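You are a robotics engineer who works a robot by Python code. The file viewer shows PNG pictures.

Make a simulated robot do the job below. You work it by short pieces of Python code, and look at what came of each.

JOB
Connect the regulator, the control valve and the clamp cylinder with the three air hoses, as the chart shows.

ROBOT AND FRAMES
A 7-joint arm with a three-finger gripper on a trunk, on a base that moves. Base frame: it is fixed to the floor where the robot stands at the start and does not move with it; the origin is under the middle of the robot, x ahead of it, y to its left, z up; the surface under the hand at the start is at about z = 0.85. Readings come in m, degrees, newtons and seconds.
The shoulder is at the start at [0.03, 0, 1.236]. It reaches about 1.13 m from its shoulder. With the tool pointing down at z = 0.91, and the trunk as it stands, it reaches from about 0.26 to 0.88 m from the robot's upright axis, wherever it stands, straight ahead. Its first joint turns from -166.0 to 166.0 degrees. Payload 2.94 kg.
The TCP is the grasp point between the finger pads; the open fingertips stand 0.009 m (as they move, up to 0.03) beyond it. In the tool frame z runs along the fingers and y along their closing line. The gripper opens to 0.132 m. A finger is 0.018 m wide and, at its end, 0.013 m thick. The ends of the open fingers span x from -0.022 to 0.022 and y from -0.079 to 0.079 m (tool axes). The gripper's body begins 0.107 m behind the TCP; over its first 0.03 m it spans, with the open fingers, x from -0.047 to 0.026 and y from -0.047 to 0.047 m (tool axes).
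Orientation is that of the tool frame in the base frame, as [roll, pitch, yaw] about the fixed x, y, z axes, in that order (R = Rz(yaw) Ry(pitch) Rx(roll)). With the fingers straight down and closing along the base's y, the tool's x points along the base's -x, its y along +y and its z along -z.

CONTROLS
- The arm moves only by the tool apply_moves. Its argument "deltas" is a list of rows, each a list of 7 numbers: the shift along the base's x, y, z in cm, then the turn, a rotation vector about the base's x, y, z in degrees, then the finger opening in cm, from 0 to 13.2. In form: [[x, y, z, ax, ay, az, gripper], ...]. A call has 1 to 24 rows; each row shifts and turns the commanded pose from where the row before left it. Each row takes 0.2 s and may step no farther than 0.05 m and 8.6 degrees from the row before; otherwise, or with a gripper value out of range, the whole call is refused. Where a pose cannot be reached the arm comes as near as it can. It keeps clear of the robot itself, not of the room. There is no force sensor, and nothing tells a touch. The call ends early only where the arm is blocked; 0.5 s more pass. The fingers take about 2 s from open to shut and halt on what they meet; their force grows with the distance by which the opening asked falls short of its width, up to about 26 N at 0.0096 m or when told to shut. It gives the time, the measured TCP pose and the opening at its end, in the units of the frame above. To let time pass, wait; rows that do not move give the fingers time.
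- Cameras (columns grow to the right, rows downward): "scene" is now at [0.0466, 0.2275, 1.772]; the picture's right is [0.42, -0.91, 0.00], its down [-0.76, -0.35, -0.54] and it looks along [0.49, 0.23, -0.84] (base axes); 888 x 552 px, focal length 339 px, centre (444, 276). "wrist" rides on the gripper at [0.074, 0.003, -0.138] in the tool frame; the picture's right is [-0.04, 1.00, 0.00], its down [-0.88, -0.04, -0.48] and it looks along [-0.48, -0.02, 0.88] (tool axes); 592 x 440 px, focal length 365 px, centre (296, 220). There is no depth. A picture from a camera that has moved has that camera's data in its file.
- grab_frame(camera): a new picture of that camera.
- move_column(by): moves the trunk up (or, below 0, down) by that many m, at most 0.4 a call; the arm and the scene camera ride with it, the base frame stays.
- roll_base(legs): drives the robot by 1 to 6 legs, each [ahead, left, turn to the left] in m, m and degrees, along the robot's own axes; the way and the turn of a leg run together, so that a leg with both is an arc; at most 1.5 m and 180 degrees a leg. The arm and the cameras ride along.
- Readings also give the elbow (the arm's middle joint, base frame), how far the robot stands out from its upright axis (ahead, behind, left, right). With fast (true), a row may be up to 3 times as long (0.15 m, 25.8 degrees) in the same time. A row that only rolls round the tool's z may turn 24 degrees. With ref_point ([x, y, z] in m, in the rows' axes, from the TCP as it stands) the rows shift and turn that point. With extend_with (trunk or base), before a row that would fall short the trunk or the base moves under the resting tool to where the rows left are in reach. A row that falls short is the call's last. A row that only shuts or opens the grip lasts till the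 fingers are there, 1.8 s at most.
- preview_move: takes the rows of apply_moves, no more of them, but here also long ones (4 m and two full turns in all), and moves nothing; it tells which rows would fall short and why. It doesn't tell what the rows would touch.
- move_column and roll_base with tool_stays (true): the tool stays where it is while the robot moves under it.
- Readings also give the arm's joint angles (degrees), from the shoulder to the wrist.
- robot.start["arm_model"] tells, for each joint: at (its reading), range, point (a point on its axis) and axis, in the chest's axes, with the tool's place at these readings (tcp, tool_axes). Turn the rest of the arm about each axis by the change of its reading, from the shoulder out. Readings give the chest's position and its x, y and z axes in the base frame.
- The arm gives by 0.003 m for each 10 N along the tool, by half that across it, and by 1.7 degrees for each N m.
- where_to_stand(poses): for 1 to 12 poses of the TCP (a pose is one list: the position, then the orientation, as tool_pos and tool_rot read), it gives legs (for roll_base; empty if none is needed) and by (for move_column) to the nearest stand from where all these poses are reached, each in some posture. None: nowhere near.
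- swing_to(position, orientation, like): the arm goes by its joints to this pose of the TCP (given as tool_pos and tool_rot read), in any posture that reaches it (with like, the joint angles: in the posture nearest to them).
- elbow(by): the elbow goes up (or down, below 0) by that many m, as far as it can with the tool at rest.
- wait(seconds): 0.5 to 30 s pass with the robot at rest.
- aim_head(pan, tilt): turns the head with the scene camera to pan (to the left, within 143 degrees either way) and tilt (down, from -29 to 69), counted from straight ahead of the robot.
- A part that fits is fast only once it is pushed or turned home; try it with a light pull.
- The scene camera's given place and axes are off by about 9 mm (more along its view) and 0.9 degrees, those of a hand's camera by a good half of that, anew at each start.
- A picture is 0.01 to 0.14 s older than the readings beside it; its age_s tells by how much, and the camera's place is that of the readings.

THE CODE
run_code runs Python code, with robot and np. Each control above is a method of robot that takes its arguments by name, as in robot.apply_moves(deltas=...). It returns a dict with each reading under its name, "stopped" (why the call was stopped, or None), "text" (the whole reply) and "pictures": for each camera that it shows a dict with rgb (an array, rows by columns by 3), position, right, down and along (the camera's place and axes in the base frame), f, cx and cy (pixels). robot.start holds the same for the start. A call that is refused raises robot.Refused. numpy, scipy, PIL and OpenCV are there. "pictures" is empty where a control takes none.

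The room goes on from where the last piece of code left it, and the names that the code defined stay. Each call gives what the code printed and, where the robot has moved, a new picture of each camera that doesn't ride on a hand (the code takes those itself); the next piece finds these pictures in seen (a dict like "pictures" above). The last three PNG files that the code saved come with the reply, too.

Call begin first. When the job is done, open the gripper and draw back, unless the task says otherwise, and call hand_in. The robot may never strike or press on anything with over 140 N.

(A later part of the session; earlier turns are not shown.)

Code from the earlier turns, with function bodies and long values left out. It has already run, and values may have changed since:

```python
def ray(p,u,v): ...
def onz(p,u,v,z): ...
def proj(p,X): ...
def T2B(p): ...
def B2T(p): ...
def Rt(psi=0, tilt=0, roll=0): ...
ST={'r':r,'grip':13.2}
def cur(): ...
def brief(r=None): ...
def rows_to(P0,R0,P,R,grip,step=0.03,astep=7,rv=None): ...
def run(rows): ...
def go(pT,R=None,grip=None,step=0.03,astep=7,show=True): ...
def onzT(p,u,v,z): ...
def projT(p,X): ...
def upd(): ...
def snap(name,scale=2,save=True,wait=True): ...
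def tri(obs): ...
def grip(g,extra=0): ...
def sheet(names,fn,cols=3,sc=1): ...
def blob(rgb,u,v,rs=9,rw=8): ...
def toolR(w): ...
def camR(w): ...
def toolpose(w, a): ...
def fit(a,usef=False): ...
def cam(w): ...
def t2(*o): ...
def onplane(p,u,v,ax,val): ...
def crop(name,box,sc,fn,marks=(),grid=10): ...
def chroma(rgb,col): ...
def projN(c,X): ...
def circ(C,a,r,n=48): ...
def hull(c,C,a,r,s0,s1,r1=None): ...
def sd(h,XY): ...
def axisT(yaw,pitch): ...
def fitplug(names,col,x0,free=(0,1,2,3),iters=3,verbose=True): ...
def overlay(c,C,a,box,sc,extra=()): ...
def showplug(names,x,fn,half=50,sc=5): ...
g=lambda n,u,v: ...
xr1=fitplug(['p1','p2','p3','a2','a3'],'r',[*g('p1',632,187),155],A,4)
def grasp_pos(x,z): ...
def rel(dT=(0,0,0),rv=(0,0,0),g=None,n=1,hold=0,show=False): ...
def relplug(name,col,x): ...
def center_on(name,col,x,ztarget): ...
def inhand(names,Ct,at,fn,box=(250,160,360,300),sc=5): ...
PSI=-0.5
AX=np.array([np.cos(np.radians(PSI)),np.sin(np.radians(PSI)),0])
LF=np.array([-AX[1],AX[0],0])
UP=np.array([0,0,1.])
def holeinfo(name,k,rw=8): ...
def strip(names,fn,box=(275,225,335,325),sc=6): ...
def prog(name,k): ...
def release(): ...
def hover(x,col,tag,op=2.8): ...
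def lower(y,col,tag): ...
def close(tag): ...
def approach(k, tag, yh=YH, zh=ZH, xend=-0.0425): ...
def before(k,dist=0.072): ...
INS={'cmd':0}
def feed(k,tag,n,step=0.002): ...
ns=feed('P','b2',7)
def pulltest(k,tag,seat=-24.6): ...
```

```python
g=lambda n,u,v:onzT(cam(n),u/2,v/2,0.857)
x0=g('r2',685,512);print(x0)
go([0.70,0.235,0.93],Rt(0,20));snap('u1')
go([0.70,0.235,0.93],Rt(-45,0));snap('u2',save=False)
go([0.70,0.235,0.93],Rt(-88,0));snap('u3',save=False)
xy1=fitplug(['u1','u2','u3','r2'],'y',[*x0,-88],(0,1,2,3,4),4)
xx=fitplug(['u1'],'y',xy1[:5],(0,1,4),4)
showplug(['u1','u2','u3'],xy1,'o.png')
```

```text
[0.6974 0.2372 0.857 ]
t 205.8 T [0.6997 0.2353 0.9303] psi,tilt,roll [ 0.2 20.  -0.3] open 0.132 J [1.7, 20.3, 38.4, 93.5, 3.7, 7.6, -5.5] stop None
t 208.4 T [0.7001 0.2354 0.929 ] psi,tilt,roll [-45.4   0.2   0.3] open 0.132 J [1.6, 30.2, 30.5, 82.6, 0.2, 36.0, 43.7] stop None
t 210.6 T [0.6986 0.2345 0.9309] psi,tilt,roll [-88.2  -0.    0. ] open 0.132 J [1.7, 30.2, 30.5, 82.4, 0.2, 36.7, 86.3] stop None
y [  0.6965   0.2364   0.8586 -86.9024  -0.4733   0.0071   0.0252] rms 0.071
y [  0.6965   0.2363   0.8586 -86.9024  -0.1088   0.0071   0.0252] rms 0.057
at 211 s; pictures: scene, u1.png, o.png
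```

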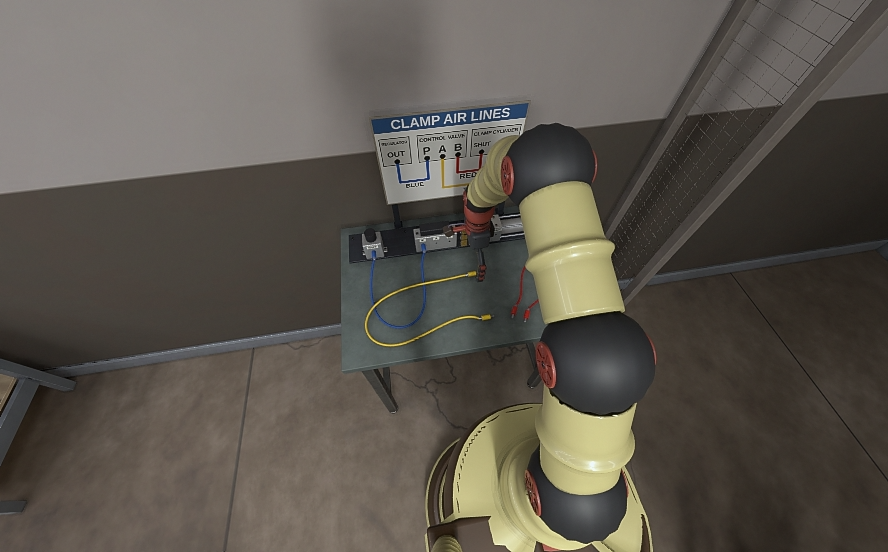

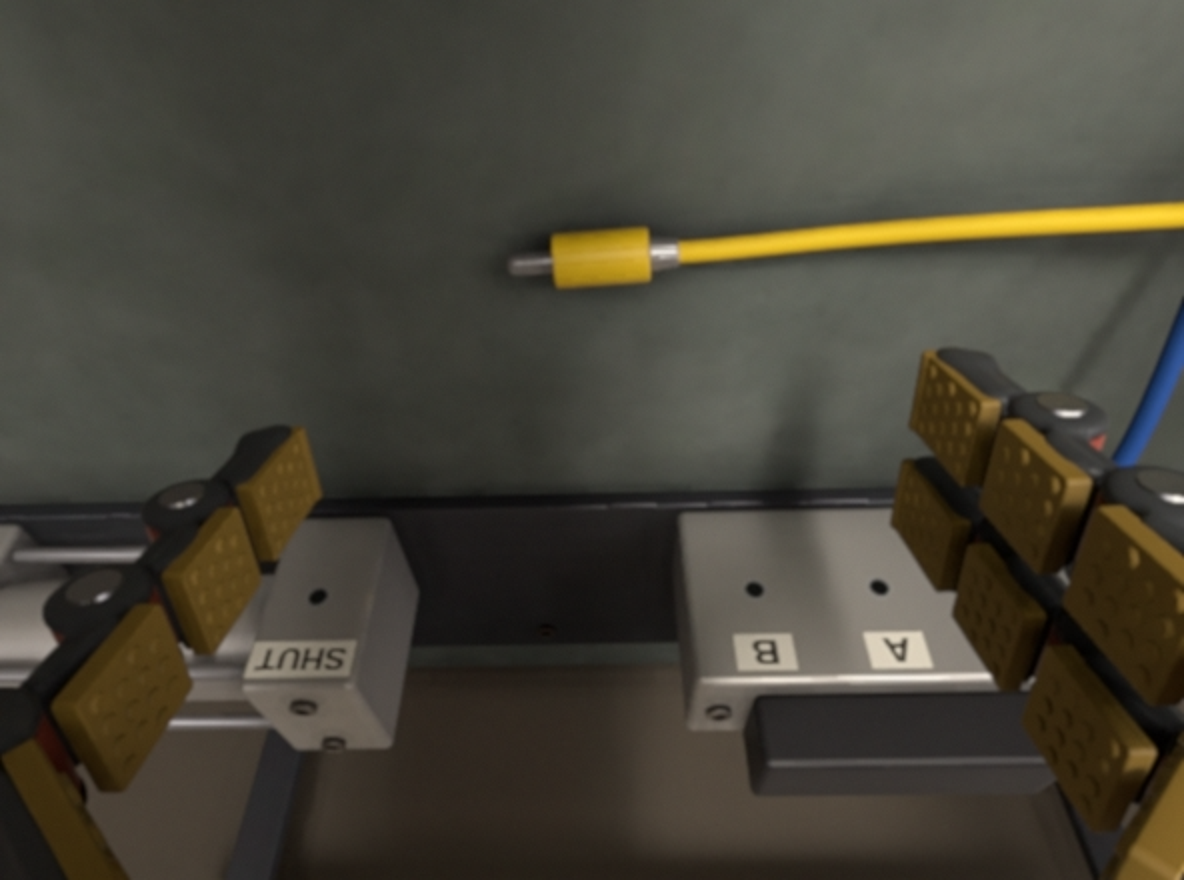

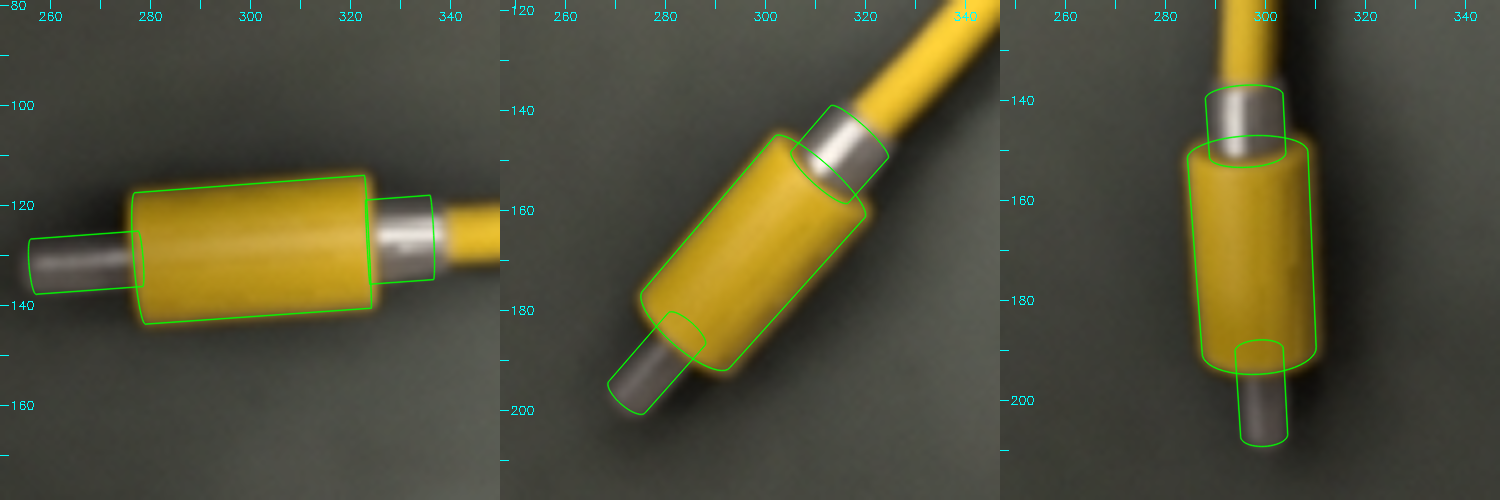

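```python
y=hover(xy1,'y','y1')
y=lower(y,'y','y1')
inhand(['y1d'],[-0.0124,0.0004,0.0217],[-1,0,0],'o.png',box=(235,140,375,300),sc=5)
```

```text
y1a plug [  0.6961   0.2363   0.8585 -87.1541] in tool mm [-10.27   1.55  51.17] yaw -0.05 P [0.6942 0.2466 0.9096]
 move mm [  0.8   0.6 -12.6] rv [ 0.2  -0.12 -0.05]
y1b plug [  0.6965   0.2372   0.8585 -87.154 ] in tool mm [-10.9    0.36  38.23] yaw -0.05 P [0.6956 0.2479 0.8968]
 move mm [-0.3  0.3  0.2] rv [-0.34 -0.07 -0.05]
t 215.5 T [0.6969 0.2473 0.8963] psi,tilt,roll [-87.1  -0.3   0. ] open 0.0279 J [0.6, 32.8, 31.8, 81.4, 0.6, 33.8, 86.0] stop None
y1b plug [  0.6965   0.2372   0.8585 -87.154 ] in tool mm [-10.9    0.36  38.23] yaw -0.05 P [0.6956 0.2479 0.8968]
 move mm [ -0.3   0.3 -11.8] rv [-0.34 -0.07 -0.05]
y1c plug [  0.6963   0.2367   0.8585 -87.2802] in tool mm [-11.64   0.43  25.9 ] yaw -0.15 P [0.6954 0.2482 0.8845]
 move mm [-0.2 -0.5 -6.3] rv [-0.26 -0.11 -0.15]
y1d plug [  0.6964   0.2365   0.8585 -87.6053] in tool mm [-10.92   0.66  21.37] yaw -0.49 P [0.6952 0.2472 0.8799]
t 218.7 T [0.6957 0.2473 0.8802] psi,tilt,roll [-87.1  -0.3   0. ] open 0.0278 J [0.7, 34.4, 32.3, 80.5, 0.7, 32.4, 85.9] stop None
at 219 s; pictures: scene, y1b.png, o.png
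```

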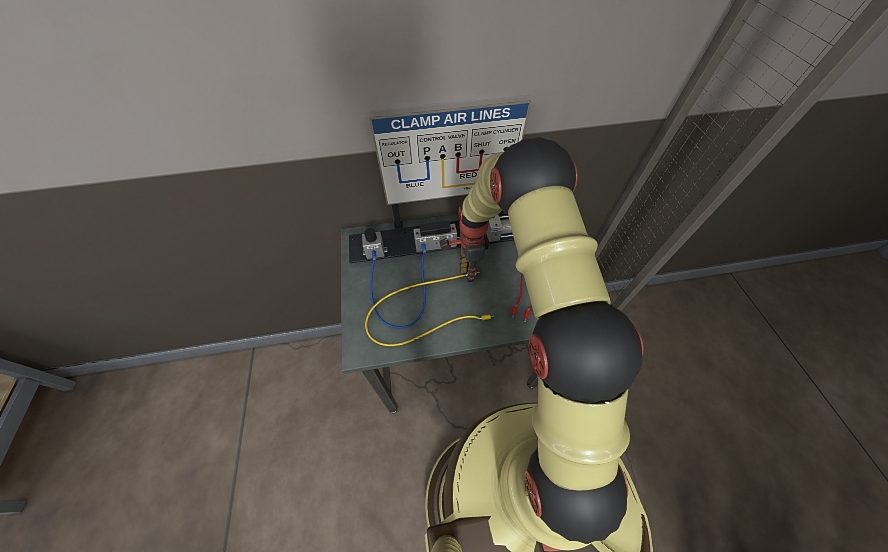

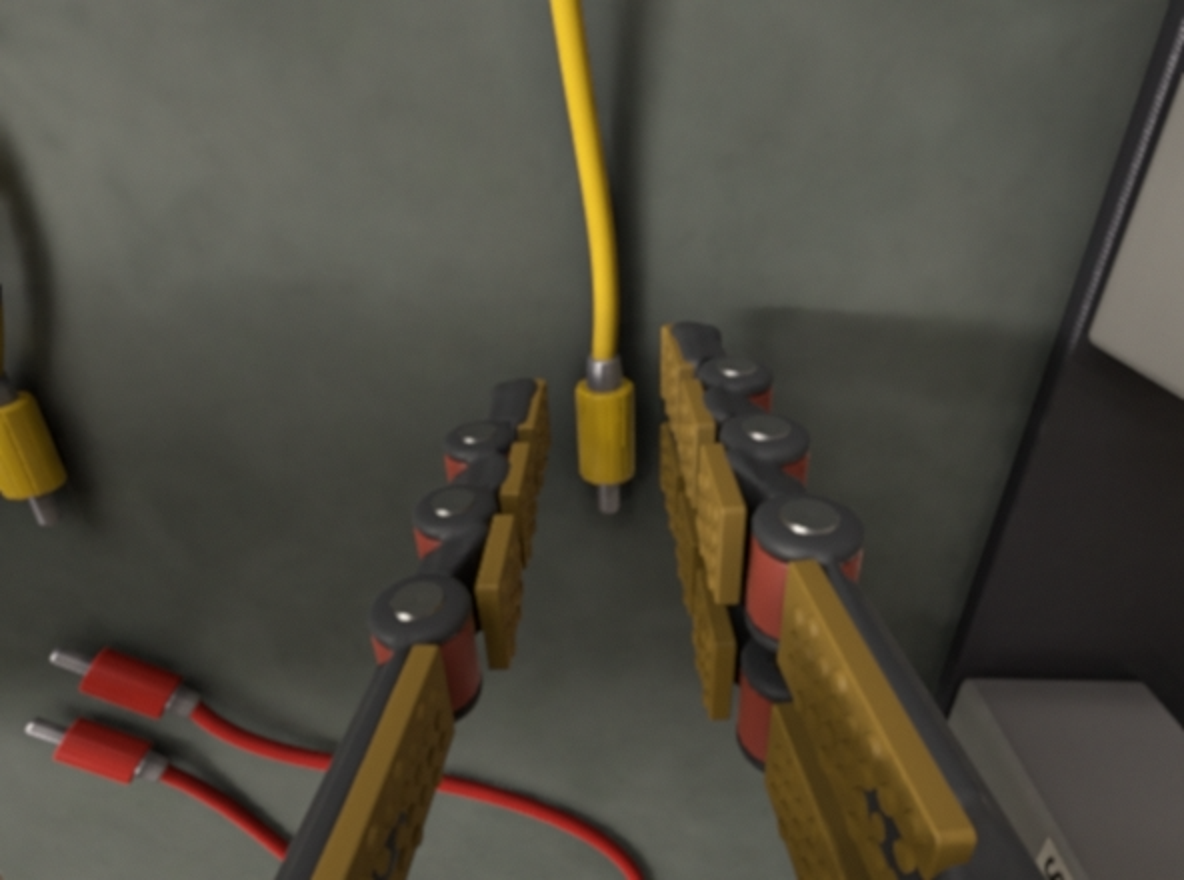

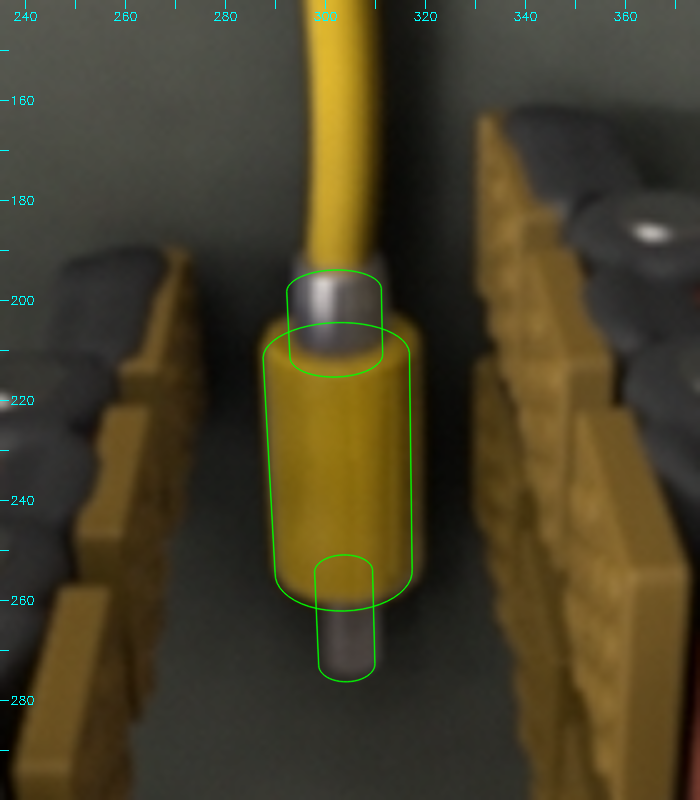

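```python
close('y1')
if 0.0135<ST['r']['opening']<0.016:
    go([0.71,0.245,0.925],Rt(-80,0),step=0.015,show=False)
    go([0.74,0.27,0.925],Rt(-25,0),step=0.015,astep=5,show=False)
    go(before('A'),Rt(PSI,0),step=0.015,astep=5)
    snap('y1g')
    inhand(['y1d','y1e','y1f','y1g'],[-0.0124,0.0004,0.0217],[-1,0,0],'o.png',box=(270,180,340,300),sc=6)
```

```text
t 221.0 T [0.6959 0.2459 0.8786] psi,tilt,roll [-87.   -0.1  -0. ] open 0.0148 J [0.6, 34.4, 32.4, 80.6, 0.4, 32.3, 86.1] stop None
t 222.9 T [0.697  0.2466 0.8971] psi,tilt,roll [-87.   -0.1  -0. ] open 0.0148 J [0.7, 32.7, 31.9, 81.5, 0.4, 33.6, 86.1] stop None
t 228.5 T [0.7424 0.3326 0.9166] psi,tilt,roll [-0.4 -0.1  0.4] open 0.0148 J [-6.8, 37.3, 28.0, 73.9, 0.9, 40.5, 6.6] stop None
at 229 s; pictures: scene, y1g.png, o.png
```

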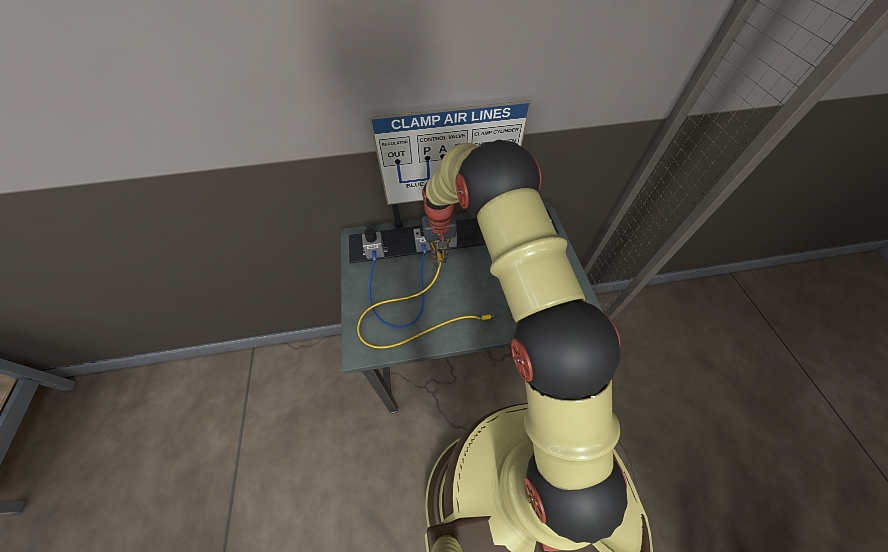

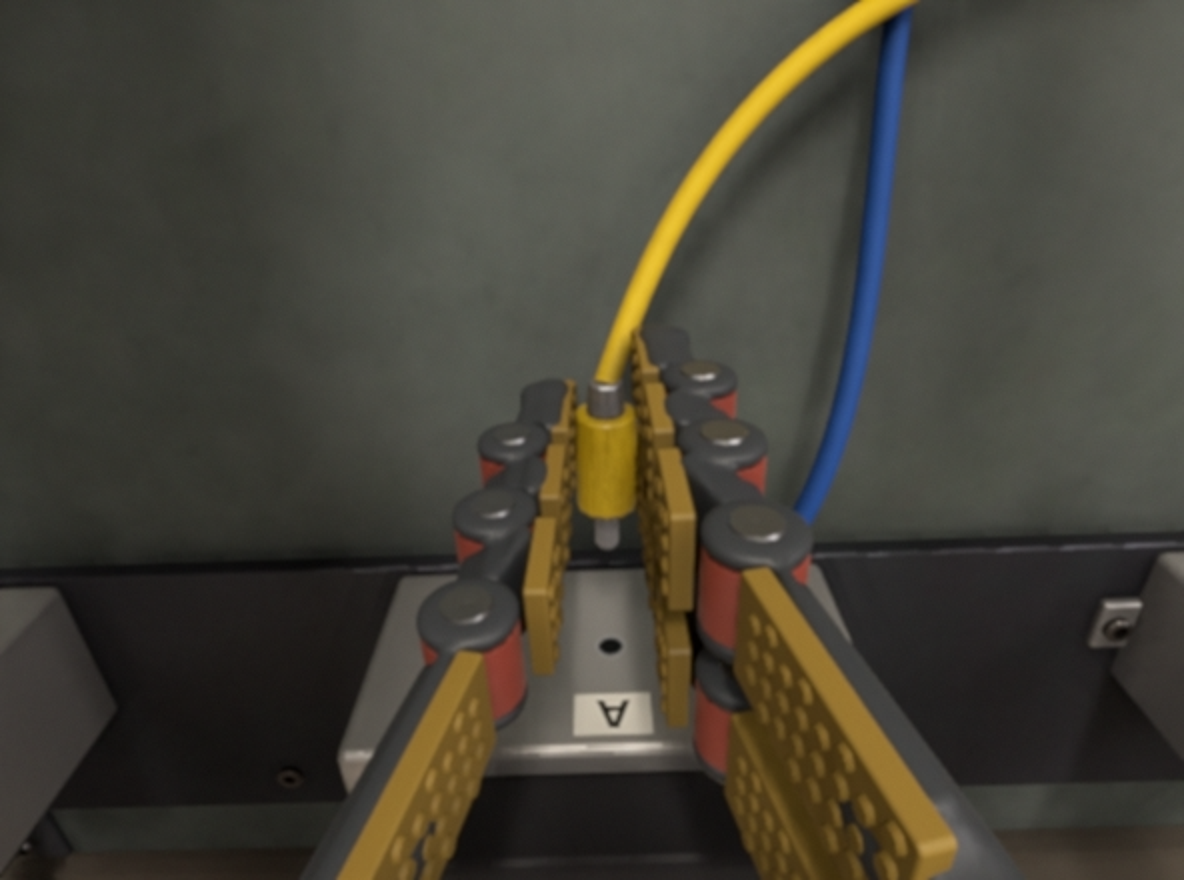

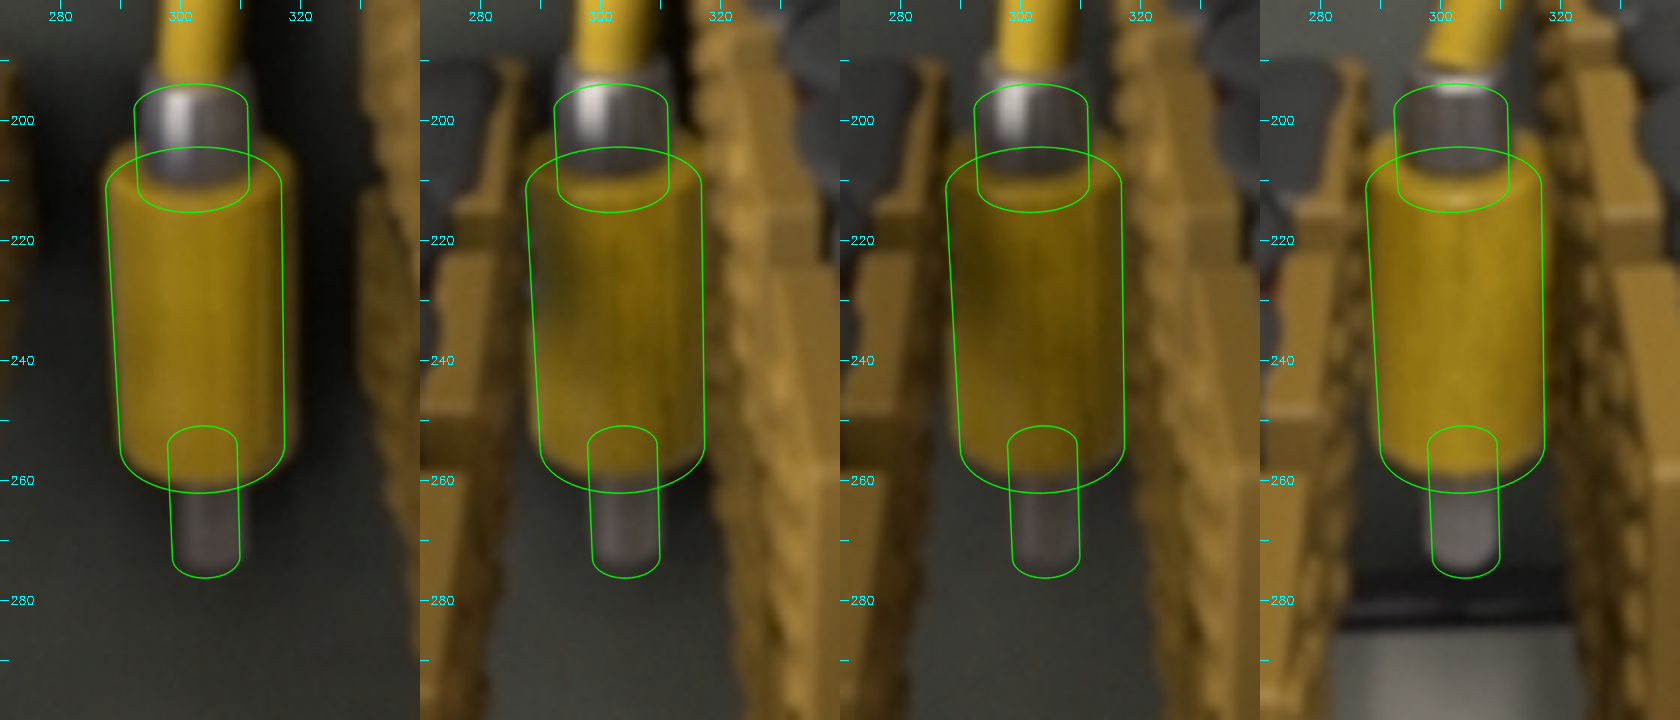

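```python
Xi=approach('A','y1',yh=0.0003,xend=-0.041)
snap('y1h')
inhand(['y1m2','y1m3','y1m4'],[-0.0107,0.0003,0.0215],[-1,0,0],'o.png',box=(270,185,340,320),sc=7)
```

```text
y1m0 px [305.15 323.05] pose [-72.02   0.34  20.68] img [-72.09  -0.12  20.61] P [0.7436 0.3339 0.9165] tilt -0.1
y1m1 px [306.2  306.83] pose [-60.72   0.69  21.45] img [-60.64   0.79  21.52] P [0.7549 0.3337 0.9174] tilt -0.23
y1m2 px [305.43 295.54] pose [-51.04   0.26  21.6 ] img [-51.89   0.57  20.88] P [0.7646 0.334  0.9175] tilt -0.24
y1m3 px [304.17 286.  ] pose [-44.43   0.09  21.85] img [-45.37   0.06  21.09] P [0.7712 0.3341 0.9177] tilt -0.24
y1m4 px [304.63 279.32] pose [-41.79   1.14  21.28] img [-41.29   0.43  21.67] P [0.7739 0.333  0.9171] tilt -0.24
at 235 s; pictures: scene, y1h.png, o.png
```

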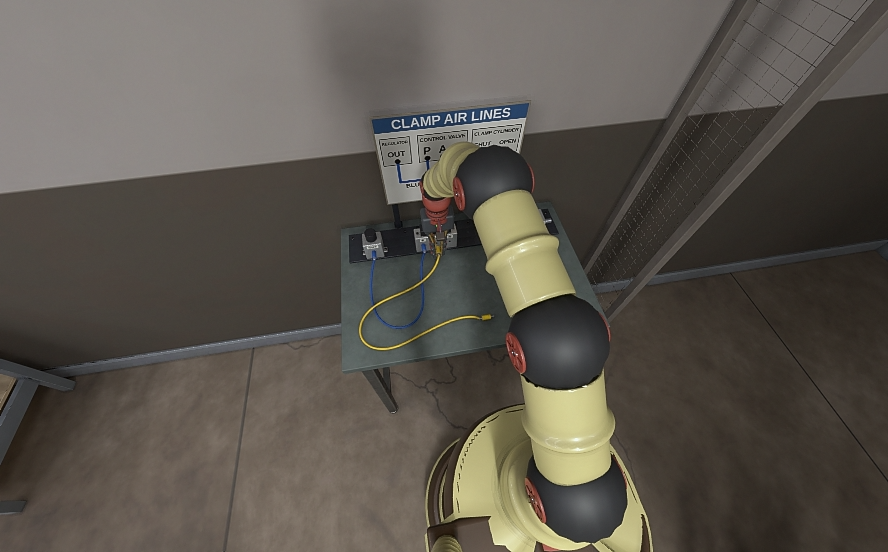

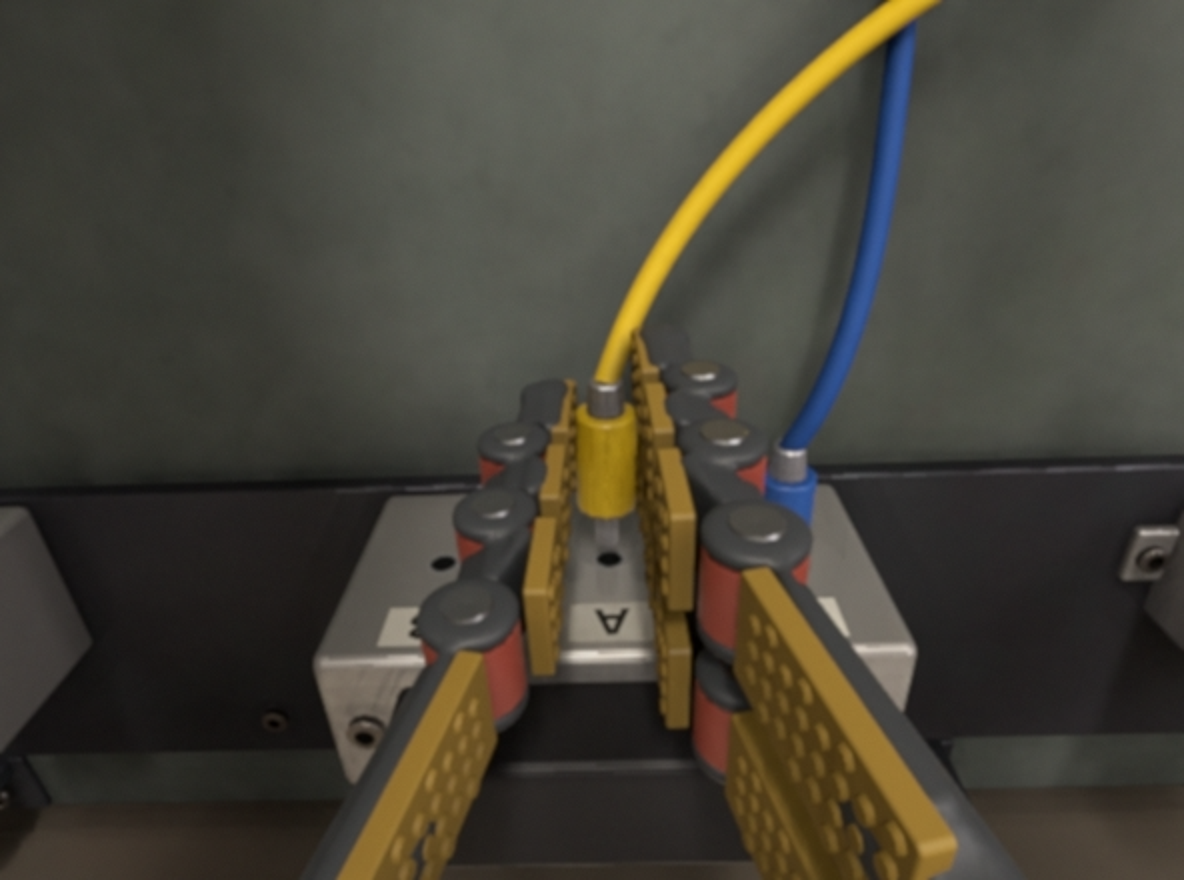

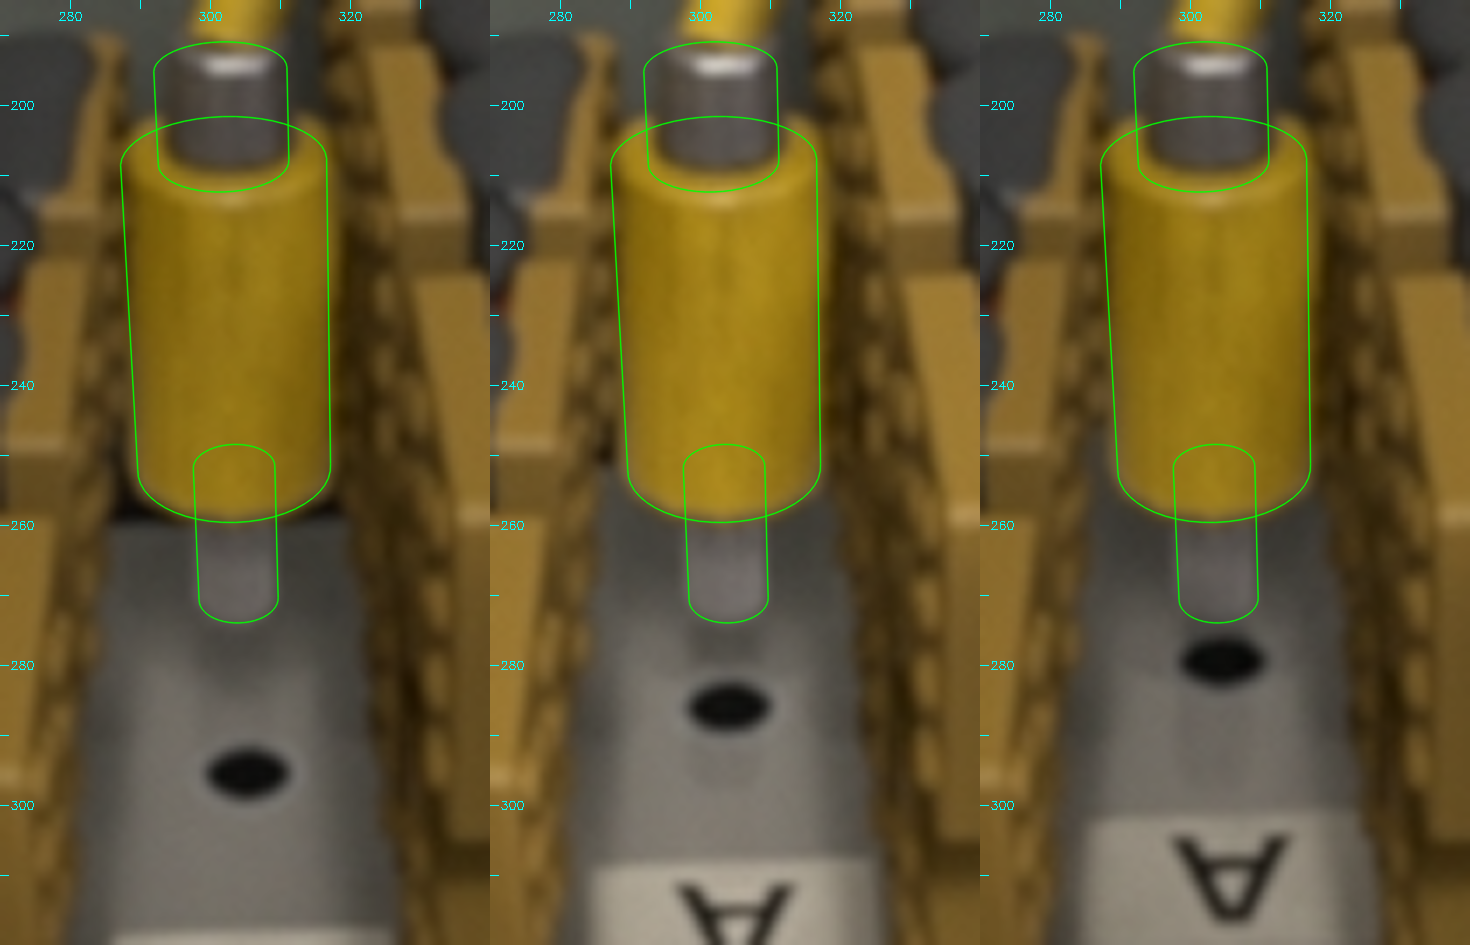

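```python
rel(-UP*0.0003+LF*0.0002);INS['cmd']=-41.4
ns=feed('A','y1',5);strip(ns,'o.png',box=(275,185,335,325))
```

```text
cmd -39.4 y1i-39.4 port in tool [-39.45   1.32  22.38] tilt -0.18 open 0.0148
cmd -37.4 y1i-37.4 port in tool [-37.5    0.73  21.68] tilt -0.24 open 0.0148
cmd -35.4 y1i-35.4 port in tool [-36.44   1.46  22.17] tilt -0.22 open 0.0148
cmd -33.4 y1i-33.4 port in tool [-33.81   1.32  20.78] tilt -0.4 open 0.0148
cmd -31.4 y1i-31.4 port in tool [-33.81   1.27  20.93] tilt -0.59 open 0.0148
at 241 s; pictures: scene, o.png
```

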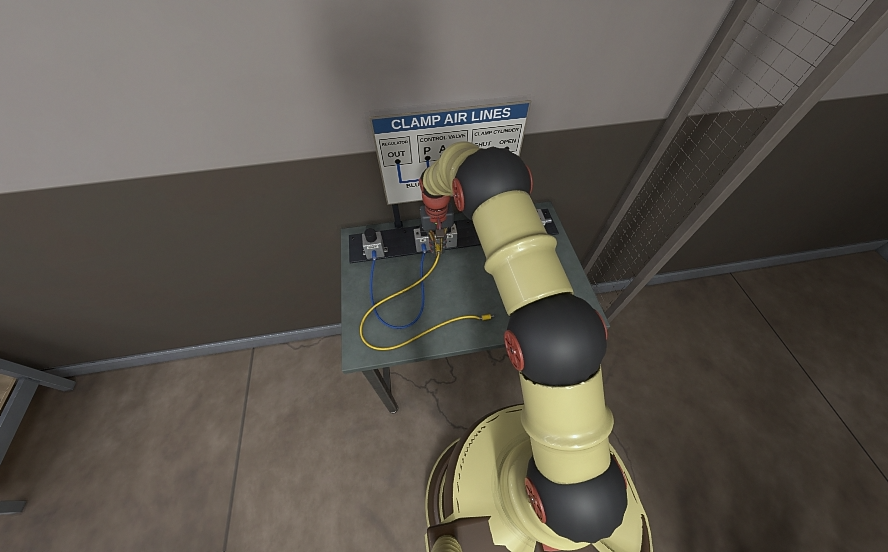

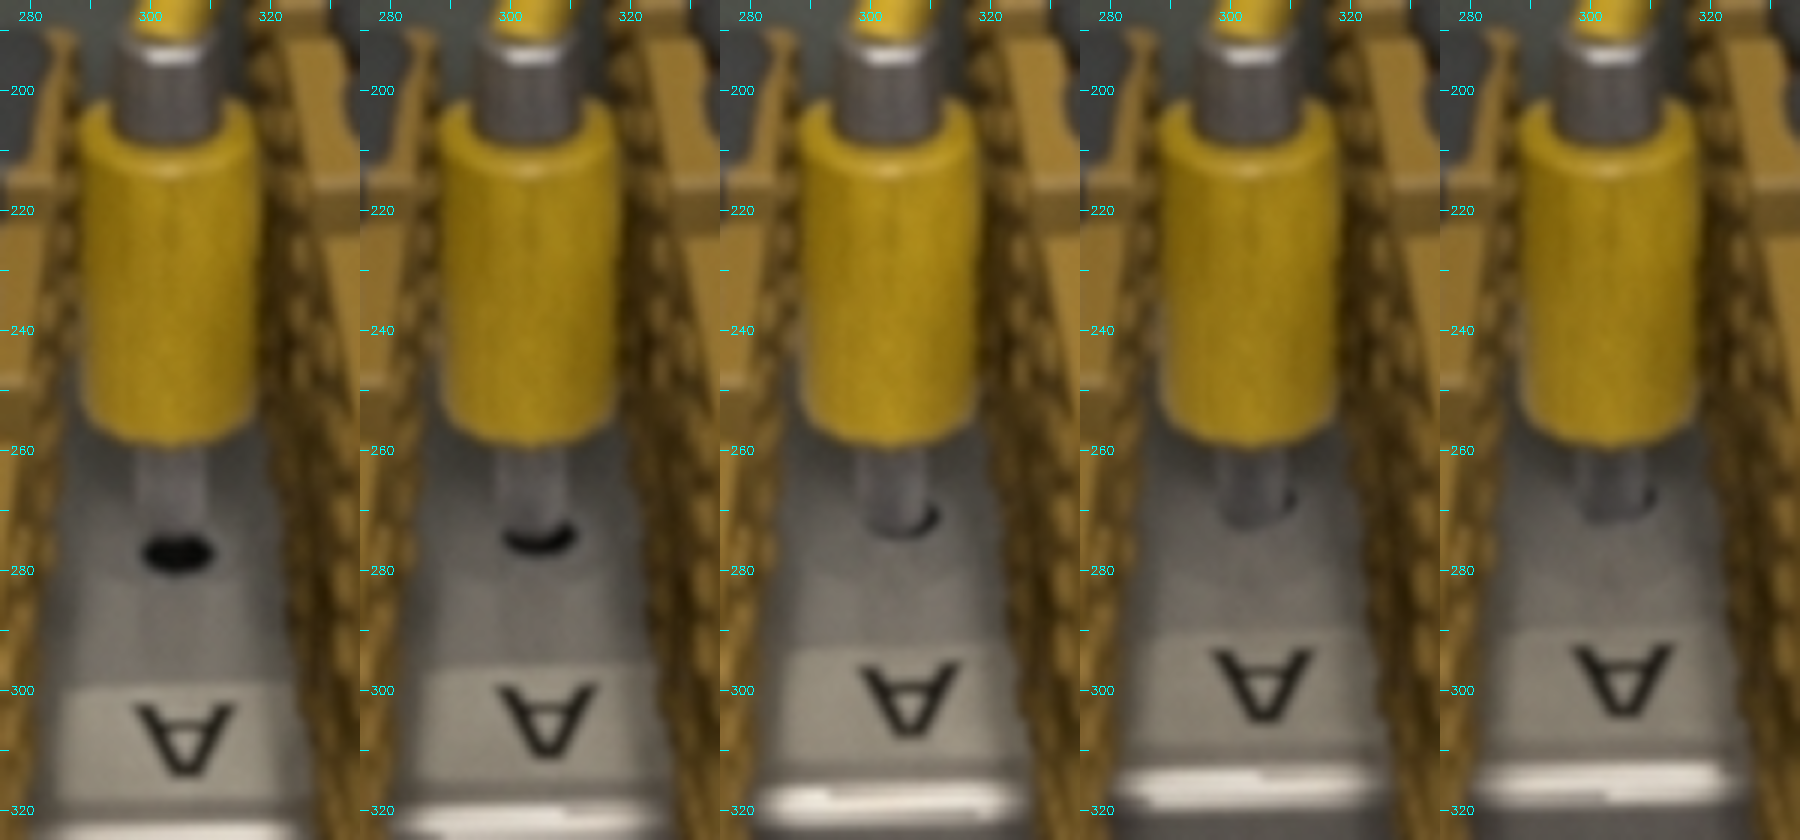

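```python
rel(-UP*0.0008+LF*0.001);snap('y1j',save=False);prog('y1j','A')
ns=feed('A','y1',2);strip(['y1j']+ns,'o.png',box=(275,185,335,325))
```

```text
y1j port in tool [-31.79   0.48  20.58] tilt -0.46 open 0.0148
cmd -29.4 y1i-29.4 port in tool [-31.37  -0.47  20.32] tilt -0.53 open 0.0148
cmd -27.4 y1i-27.4 port in tool [-27.72   0.08  20.68] tilt -0.53 open 0.0148
at 244 s; pictures: scene, o.png
```

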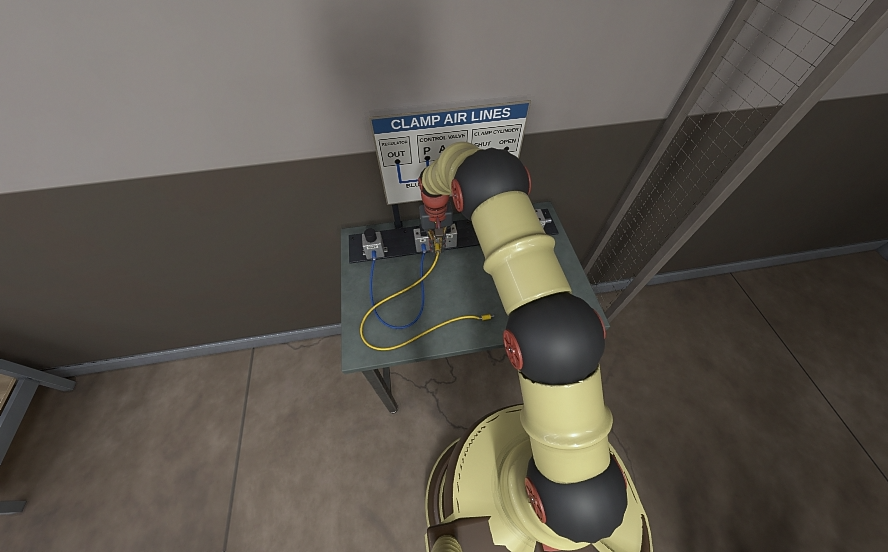

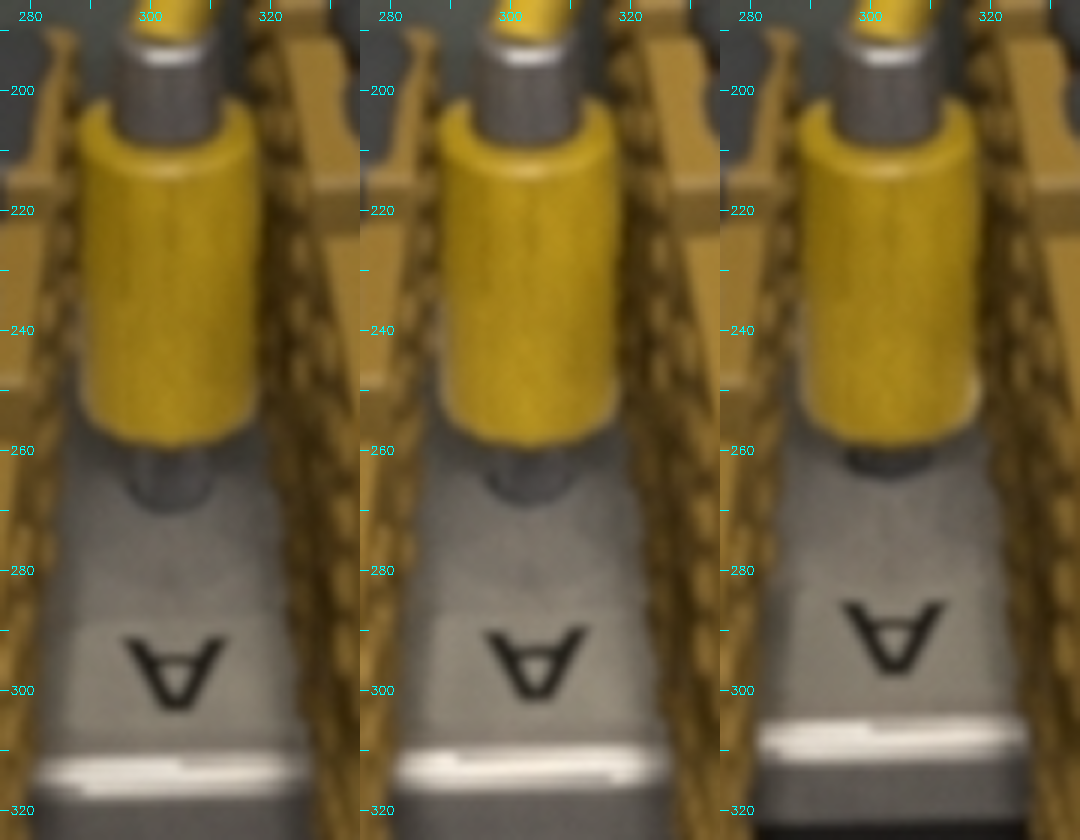

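```python
ns=feed('A','y1',6);strip(ns[1:],'o.png',box=(275,185,335,325))
```

```text
cmd -25.4 y1i-25.4 port in tool [-27.71   0.63  20.54] tilt -0.57 open 0.0148
cmd -23.4 y1i-23.4 port in tool [-27.13  -0.09  21.04] tilt -0.67 open 0.0148
cmd -21.4 y1i-21.4 port in tool [-26.33   0.53  20.29] tilt -0.91 open 0.0148
cmd -19.4 y1i-19.4 port in tool [-23.09  -1.17  19.96] tilt -0.87 open 0.0148
cmd -17.4 y1i-17.4 port in tool [-21.69  -0.12  20.14] tilt -0.94 open 0.0148
cmd -15.4 y1i-15.4 port in tool [-21.69  -0.81  20.6 ] tilt -1.03 open 0.0148
at 250 s; pictures: scene, o.png
```

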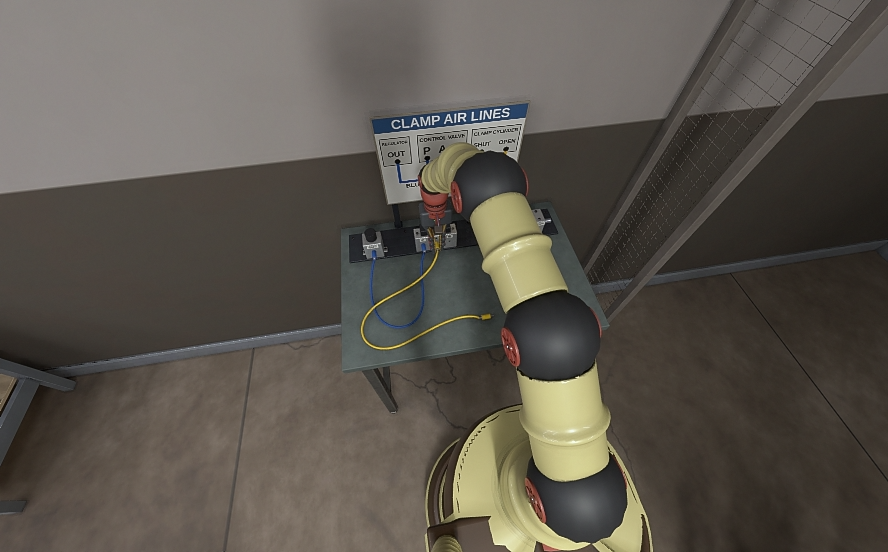

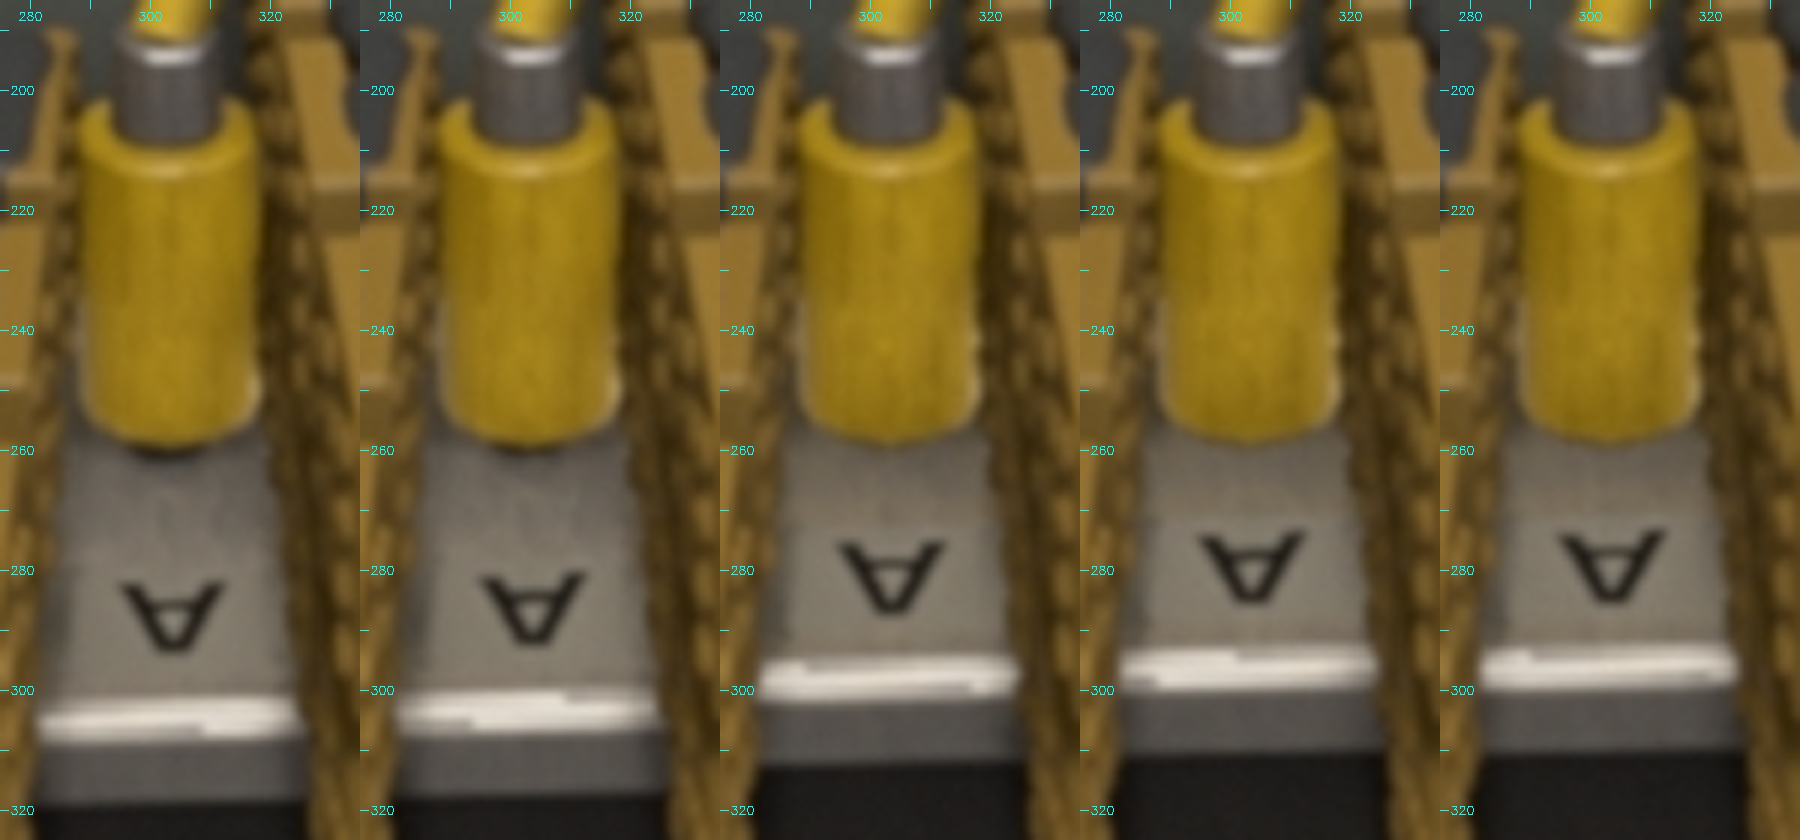

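```python
pulltest('A','y1',seat=-22.2)
```

```text
y1q1 port in tool [-21.38  -0.    20.29] tilt -0.42 open 0.0148
y1q2 port in tool [-21.87  -0.48  20.55] tilt -0.11 open 0.0148
y1q3 port in tool [-22.24   0.37  19.88] tilt -0.34 open 0.0148
at 253 s; pictures: scene, o.png
```

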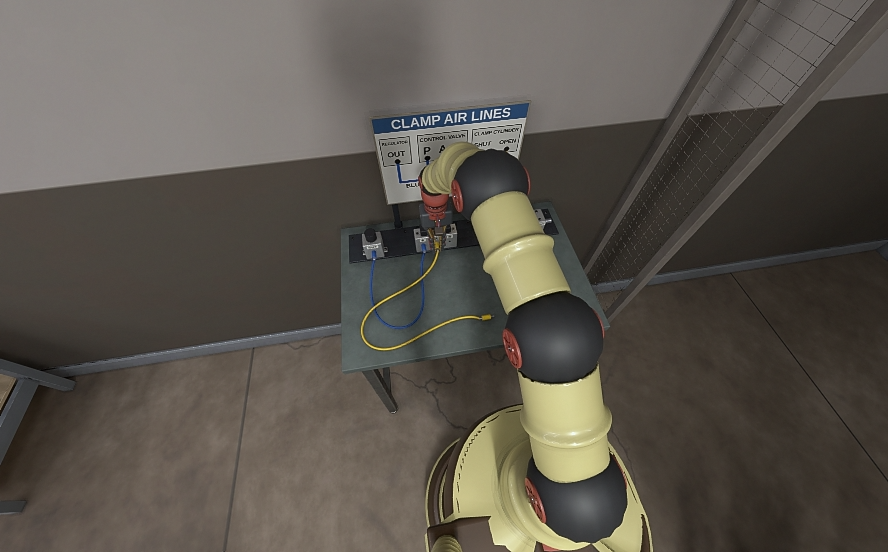

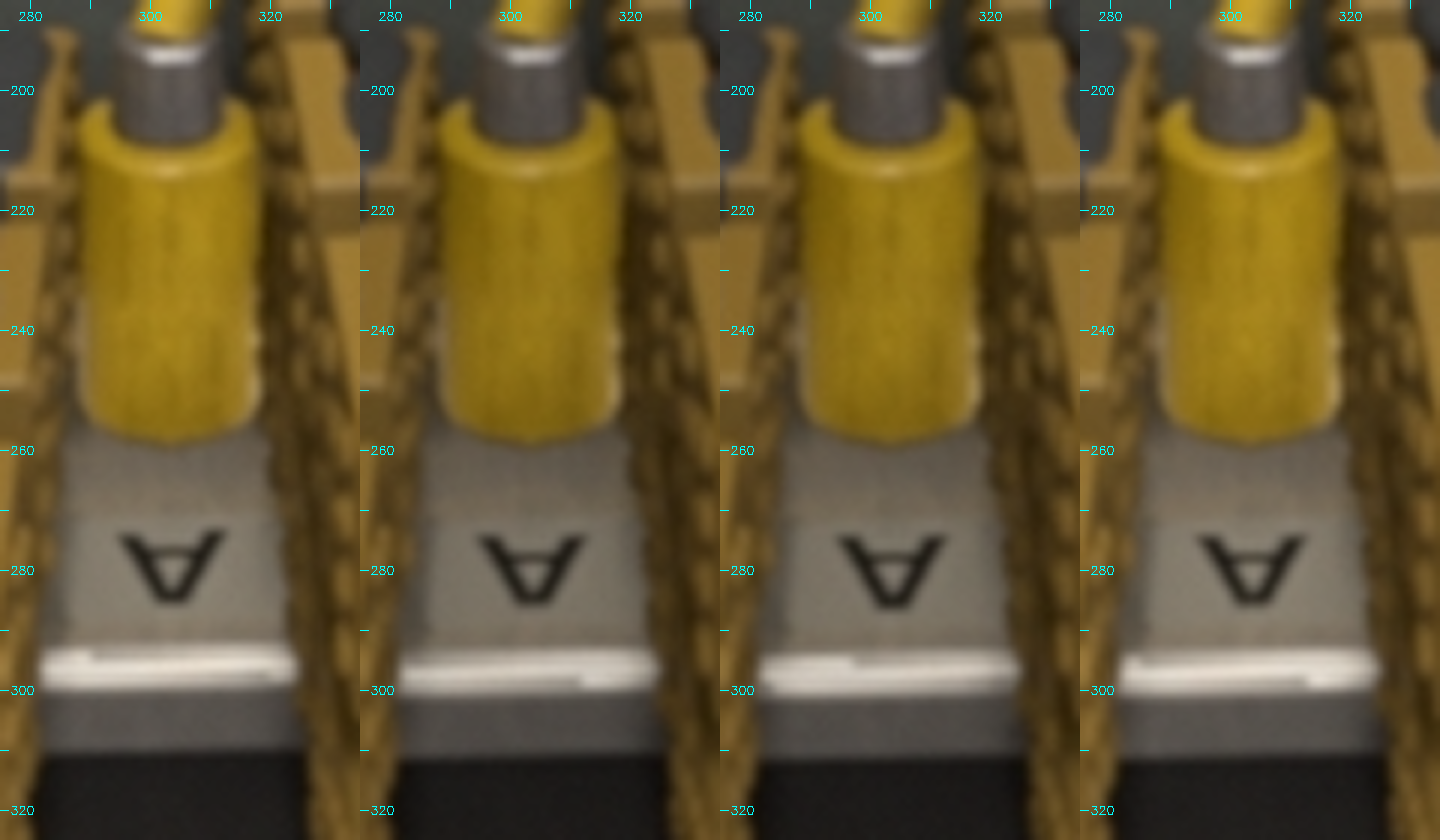

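```python
def release():
    grip(2.4,extra=1);rel(-AX*0.004+UP*0.006);rel(-AX*0.004+UP*0.04,n=2)
release();snap('r0');brief()
go([0.68,0.25,1.0],Rt(30,0),grip=2.8)
go([0.56,0.14,0.98],Rt(149,0))
XB=-0.0115
y=hover(xr1,'r','r1')
```

```text
t 256.4 T [0.7864 0.3339 0.9624] psi,tilt,roll [-0.5  0.1 -0.3] open 0.0243 J [-6.8, 39.7, 23.6, 68.0, -0.3, 48.3, 7.5] stop None
t 258.0 T [0.6799 0.2501 0.9994] psi,tilt,roll [30.  -0.4  0.2] open 0.0284 J [0.3, 22.2, 29.8, 86.5, 0.2, 41.7, -30.5] stop None
t 262.6 T [0.5592 0.1405 0.9809] psi,tilt,roll [148.7   0.7  -0.1] open 0.0284 J [13.4, 11.6, 36.5, 101.1, 0.5, 31.0, -162.6] stop None
r1a plug [  0.5405   0.1398   0.8585 149.5844] in tool mm [-12.03   1.57  50.62] yaw 0.3 P [0.5515 0.1352 0.9092]
 move mm [ -0.8  -0.8 -12.2] rv [0.28 0.19 0.3 ]
r1b plug [  0.5405   0.1387   0.8585 149.3721] in tool mm [-10.65   0.27  38.99] yaw 0.15 P [0.5499 0.1333 0.8974]
 move mm [ 0.8 -0.  -0.4] rv [-0.18 -0.17  0.15]
t 266.0 T [0.5493 0.1318 0.8971] psi,tilt,roll [149.2   0.2   0. ] open 0.0284 J [14.6, 17.8, 40.7, 99.0, 0.7, 22.6, -164.5] stop None
at 266 s; pictures: scene, r0.png, r1b.png
```

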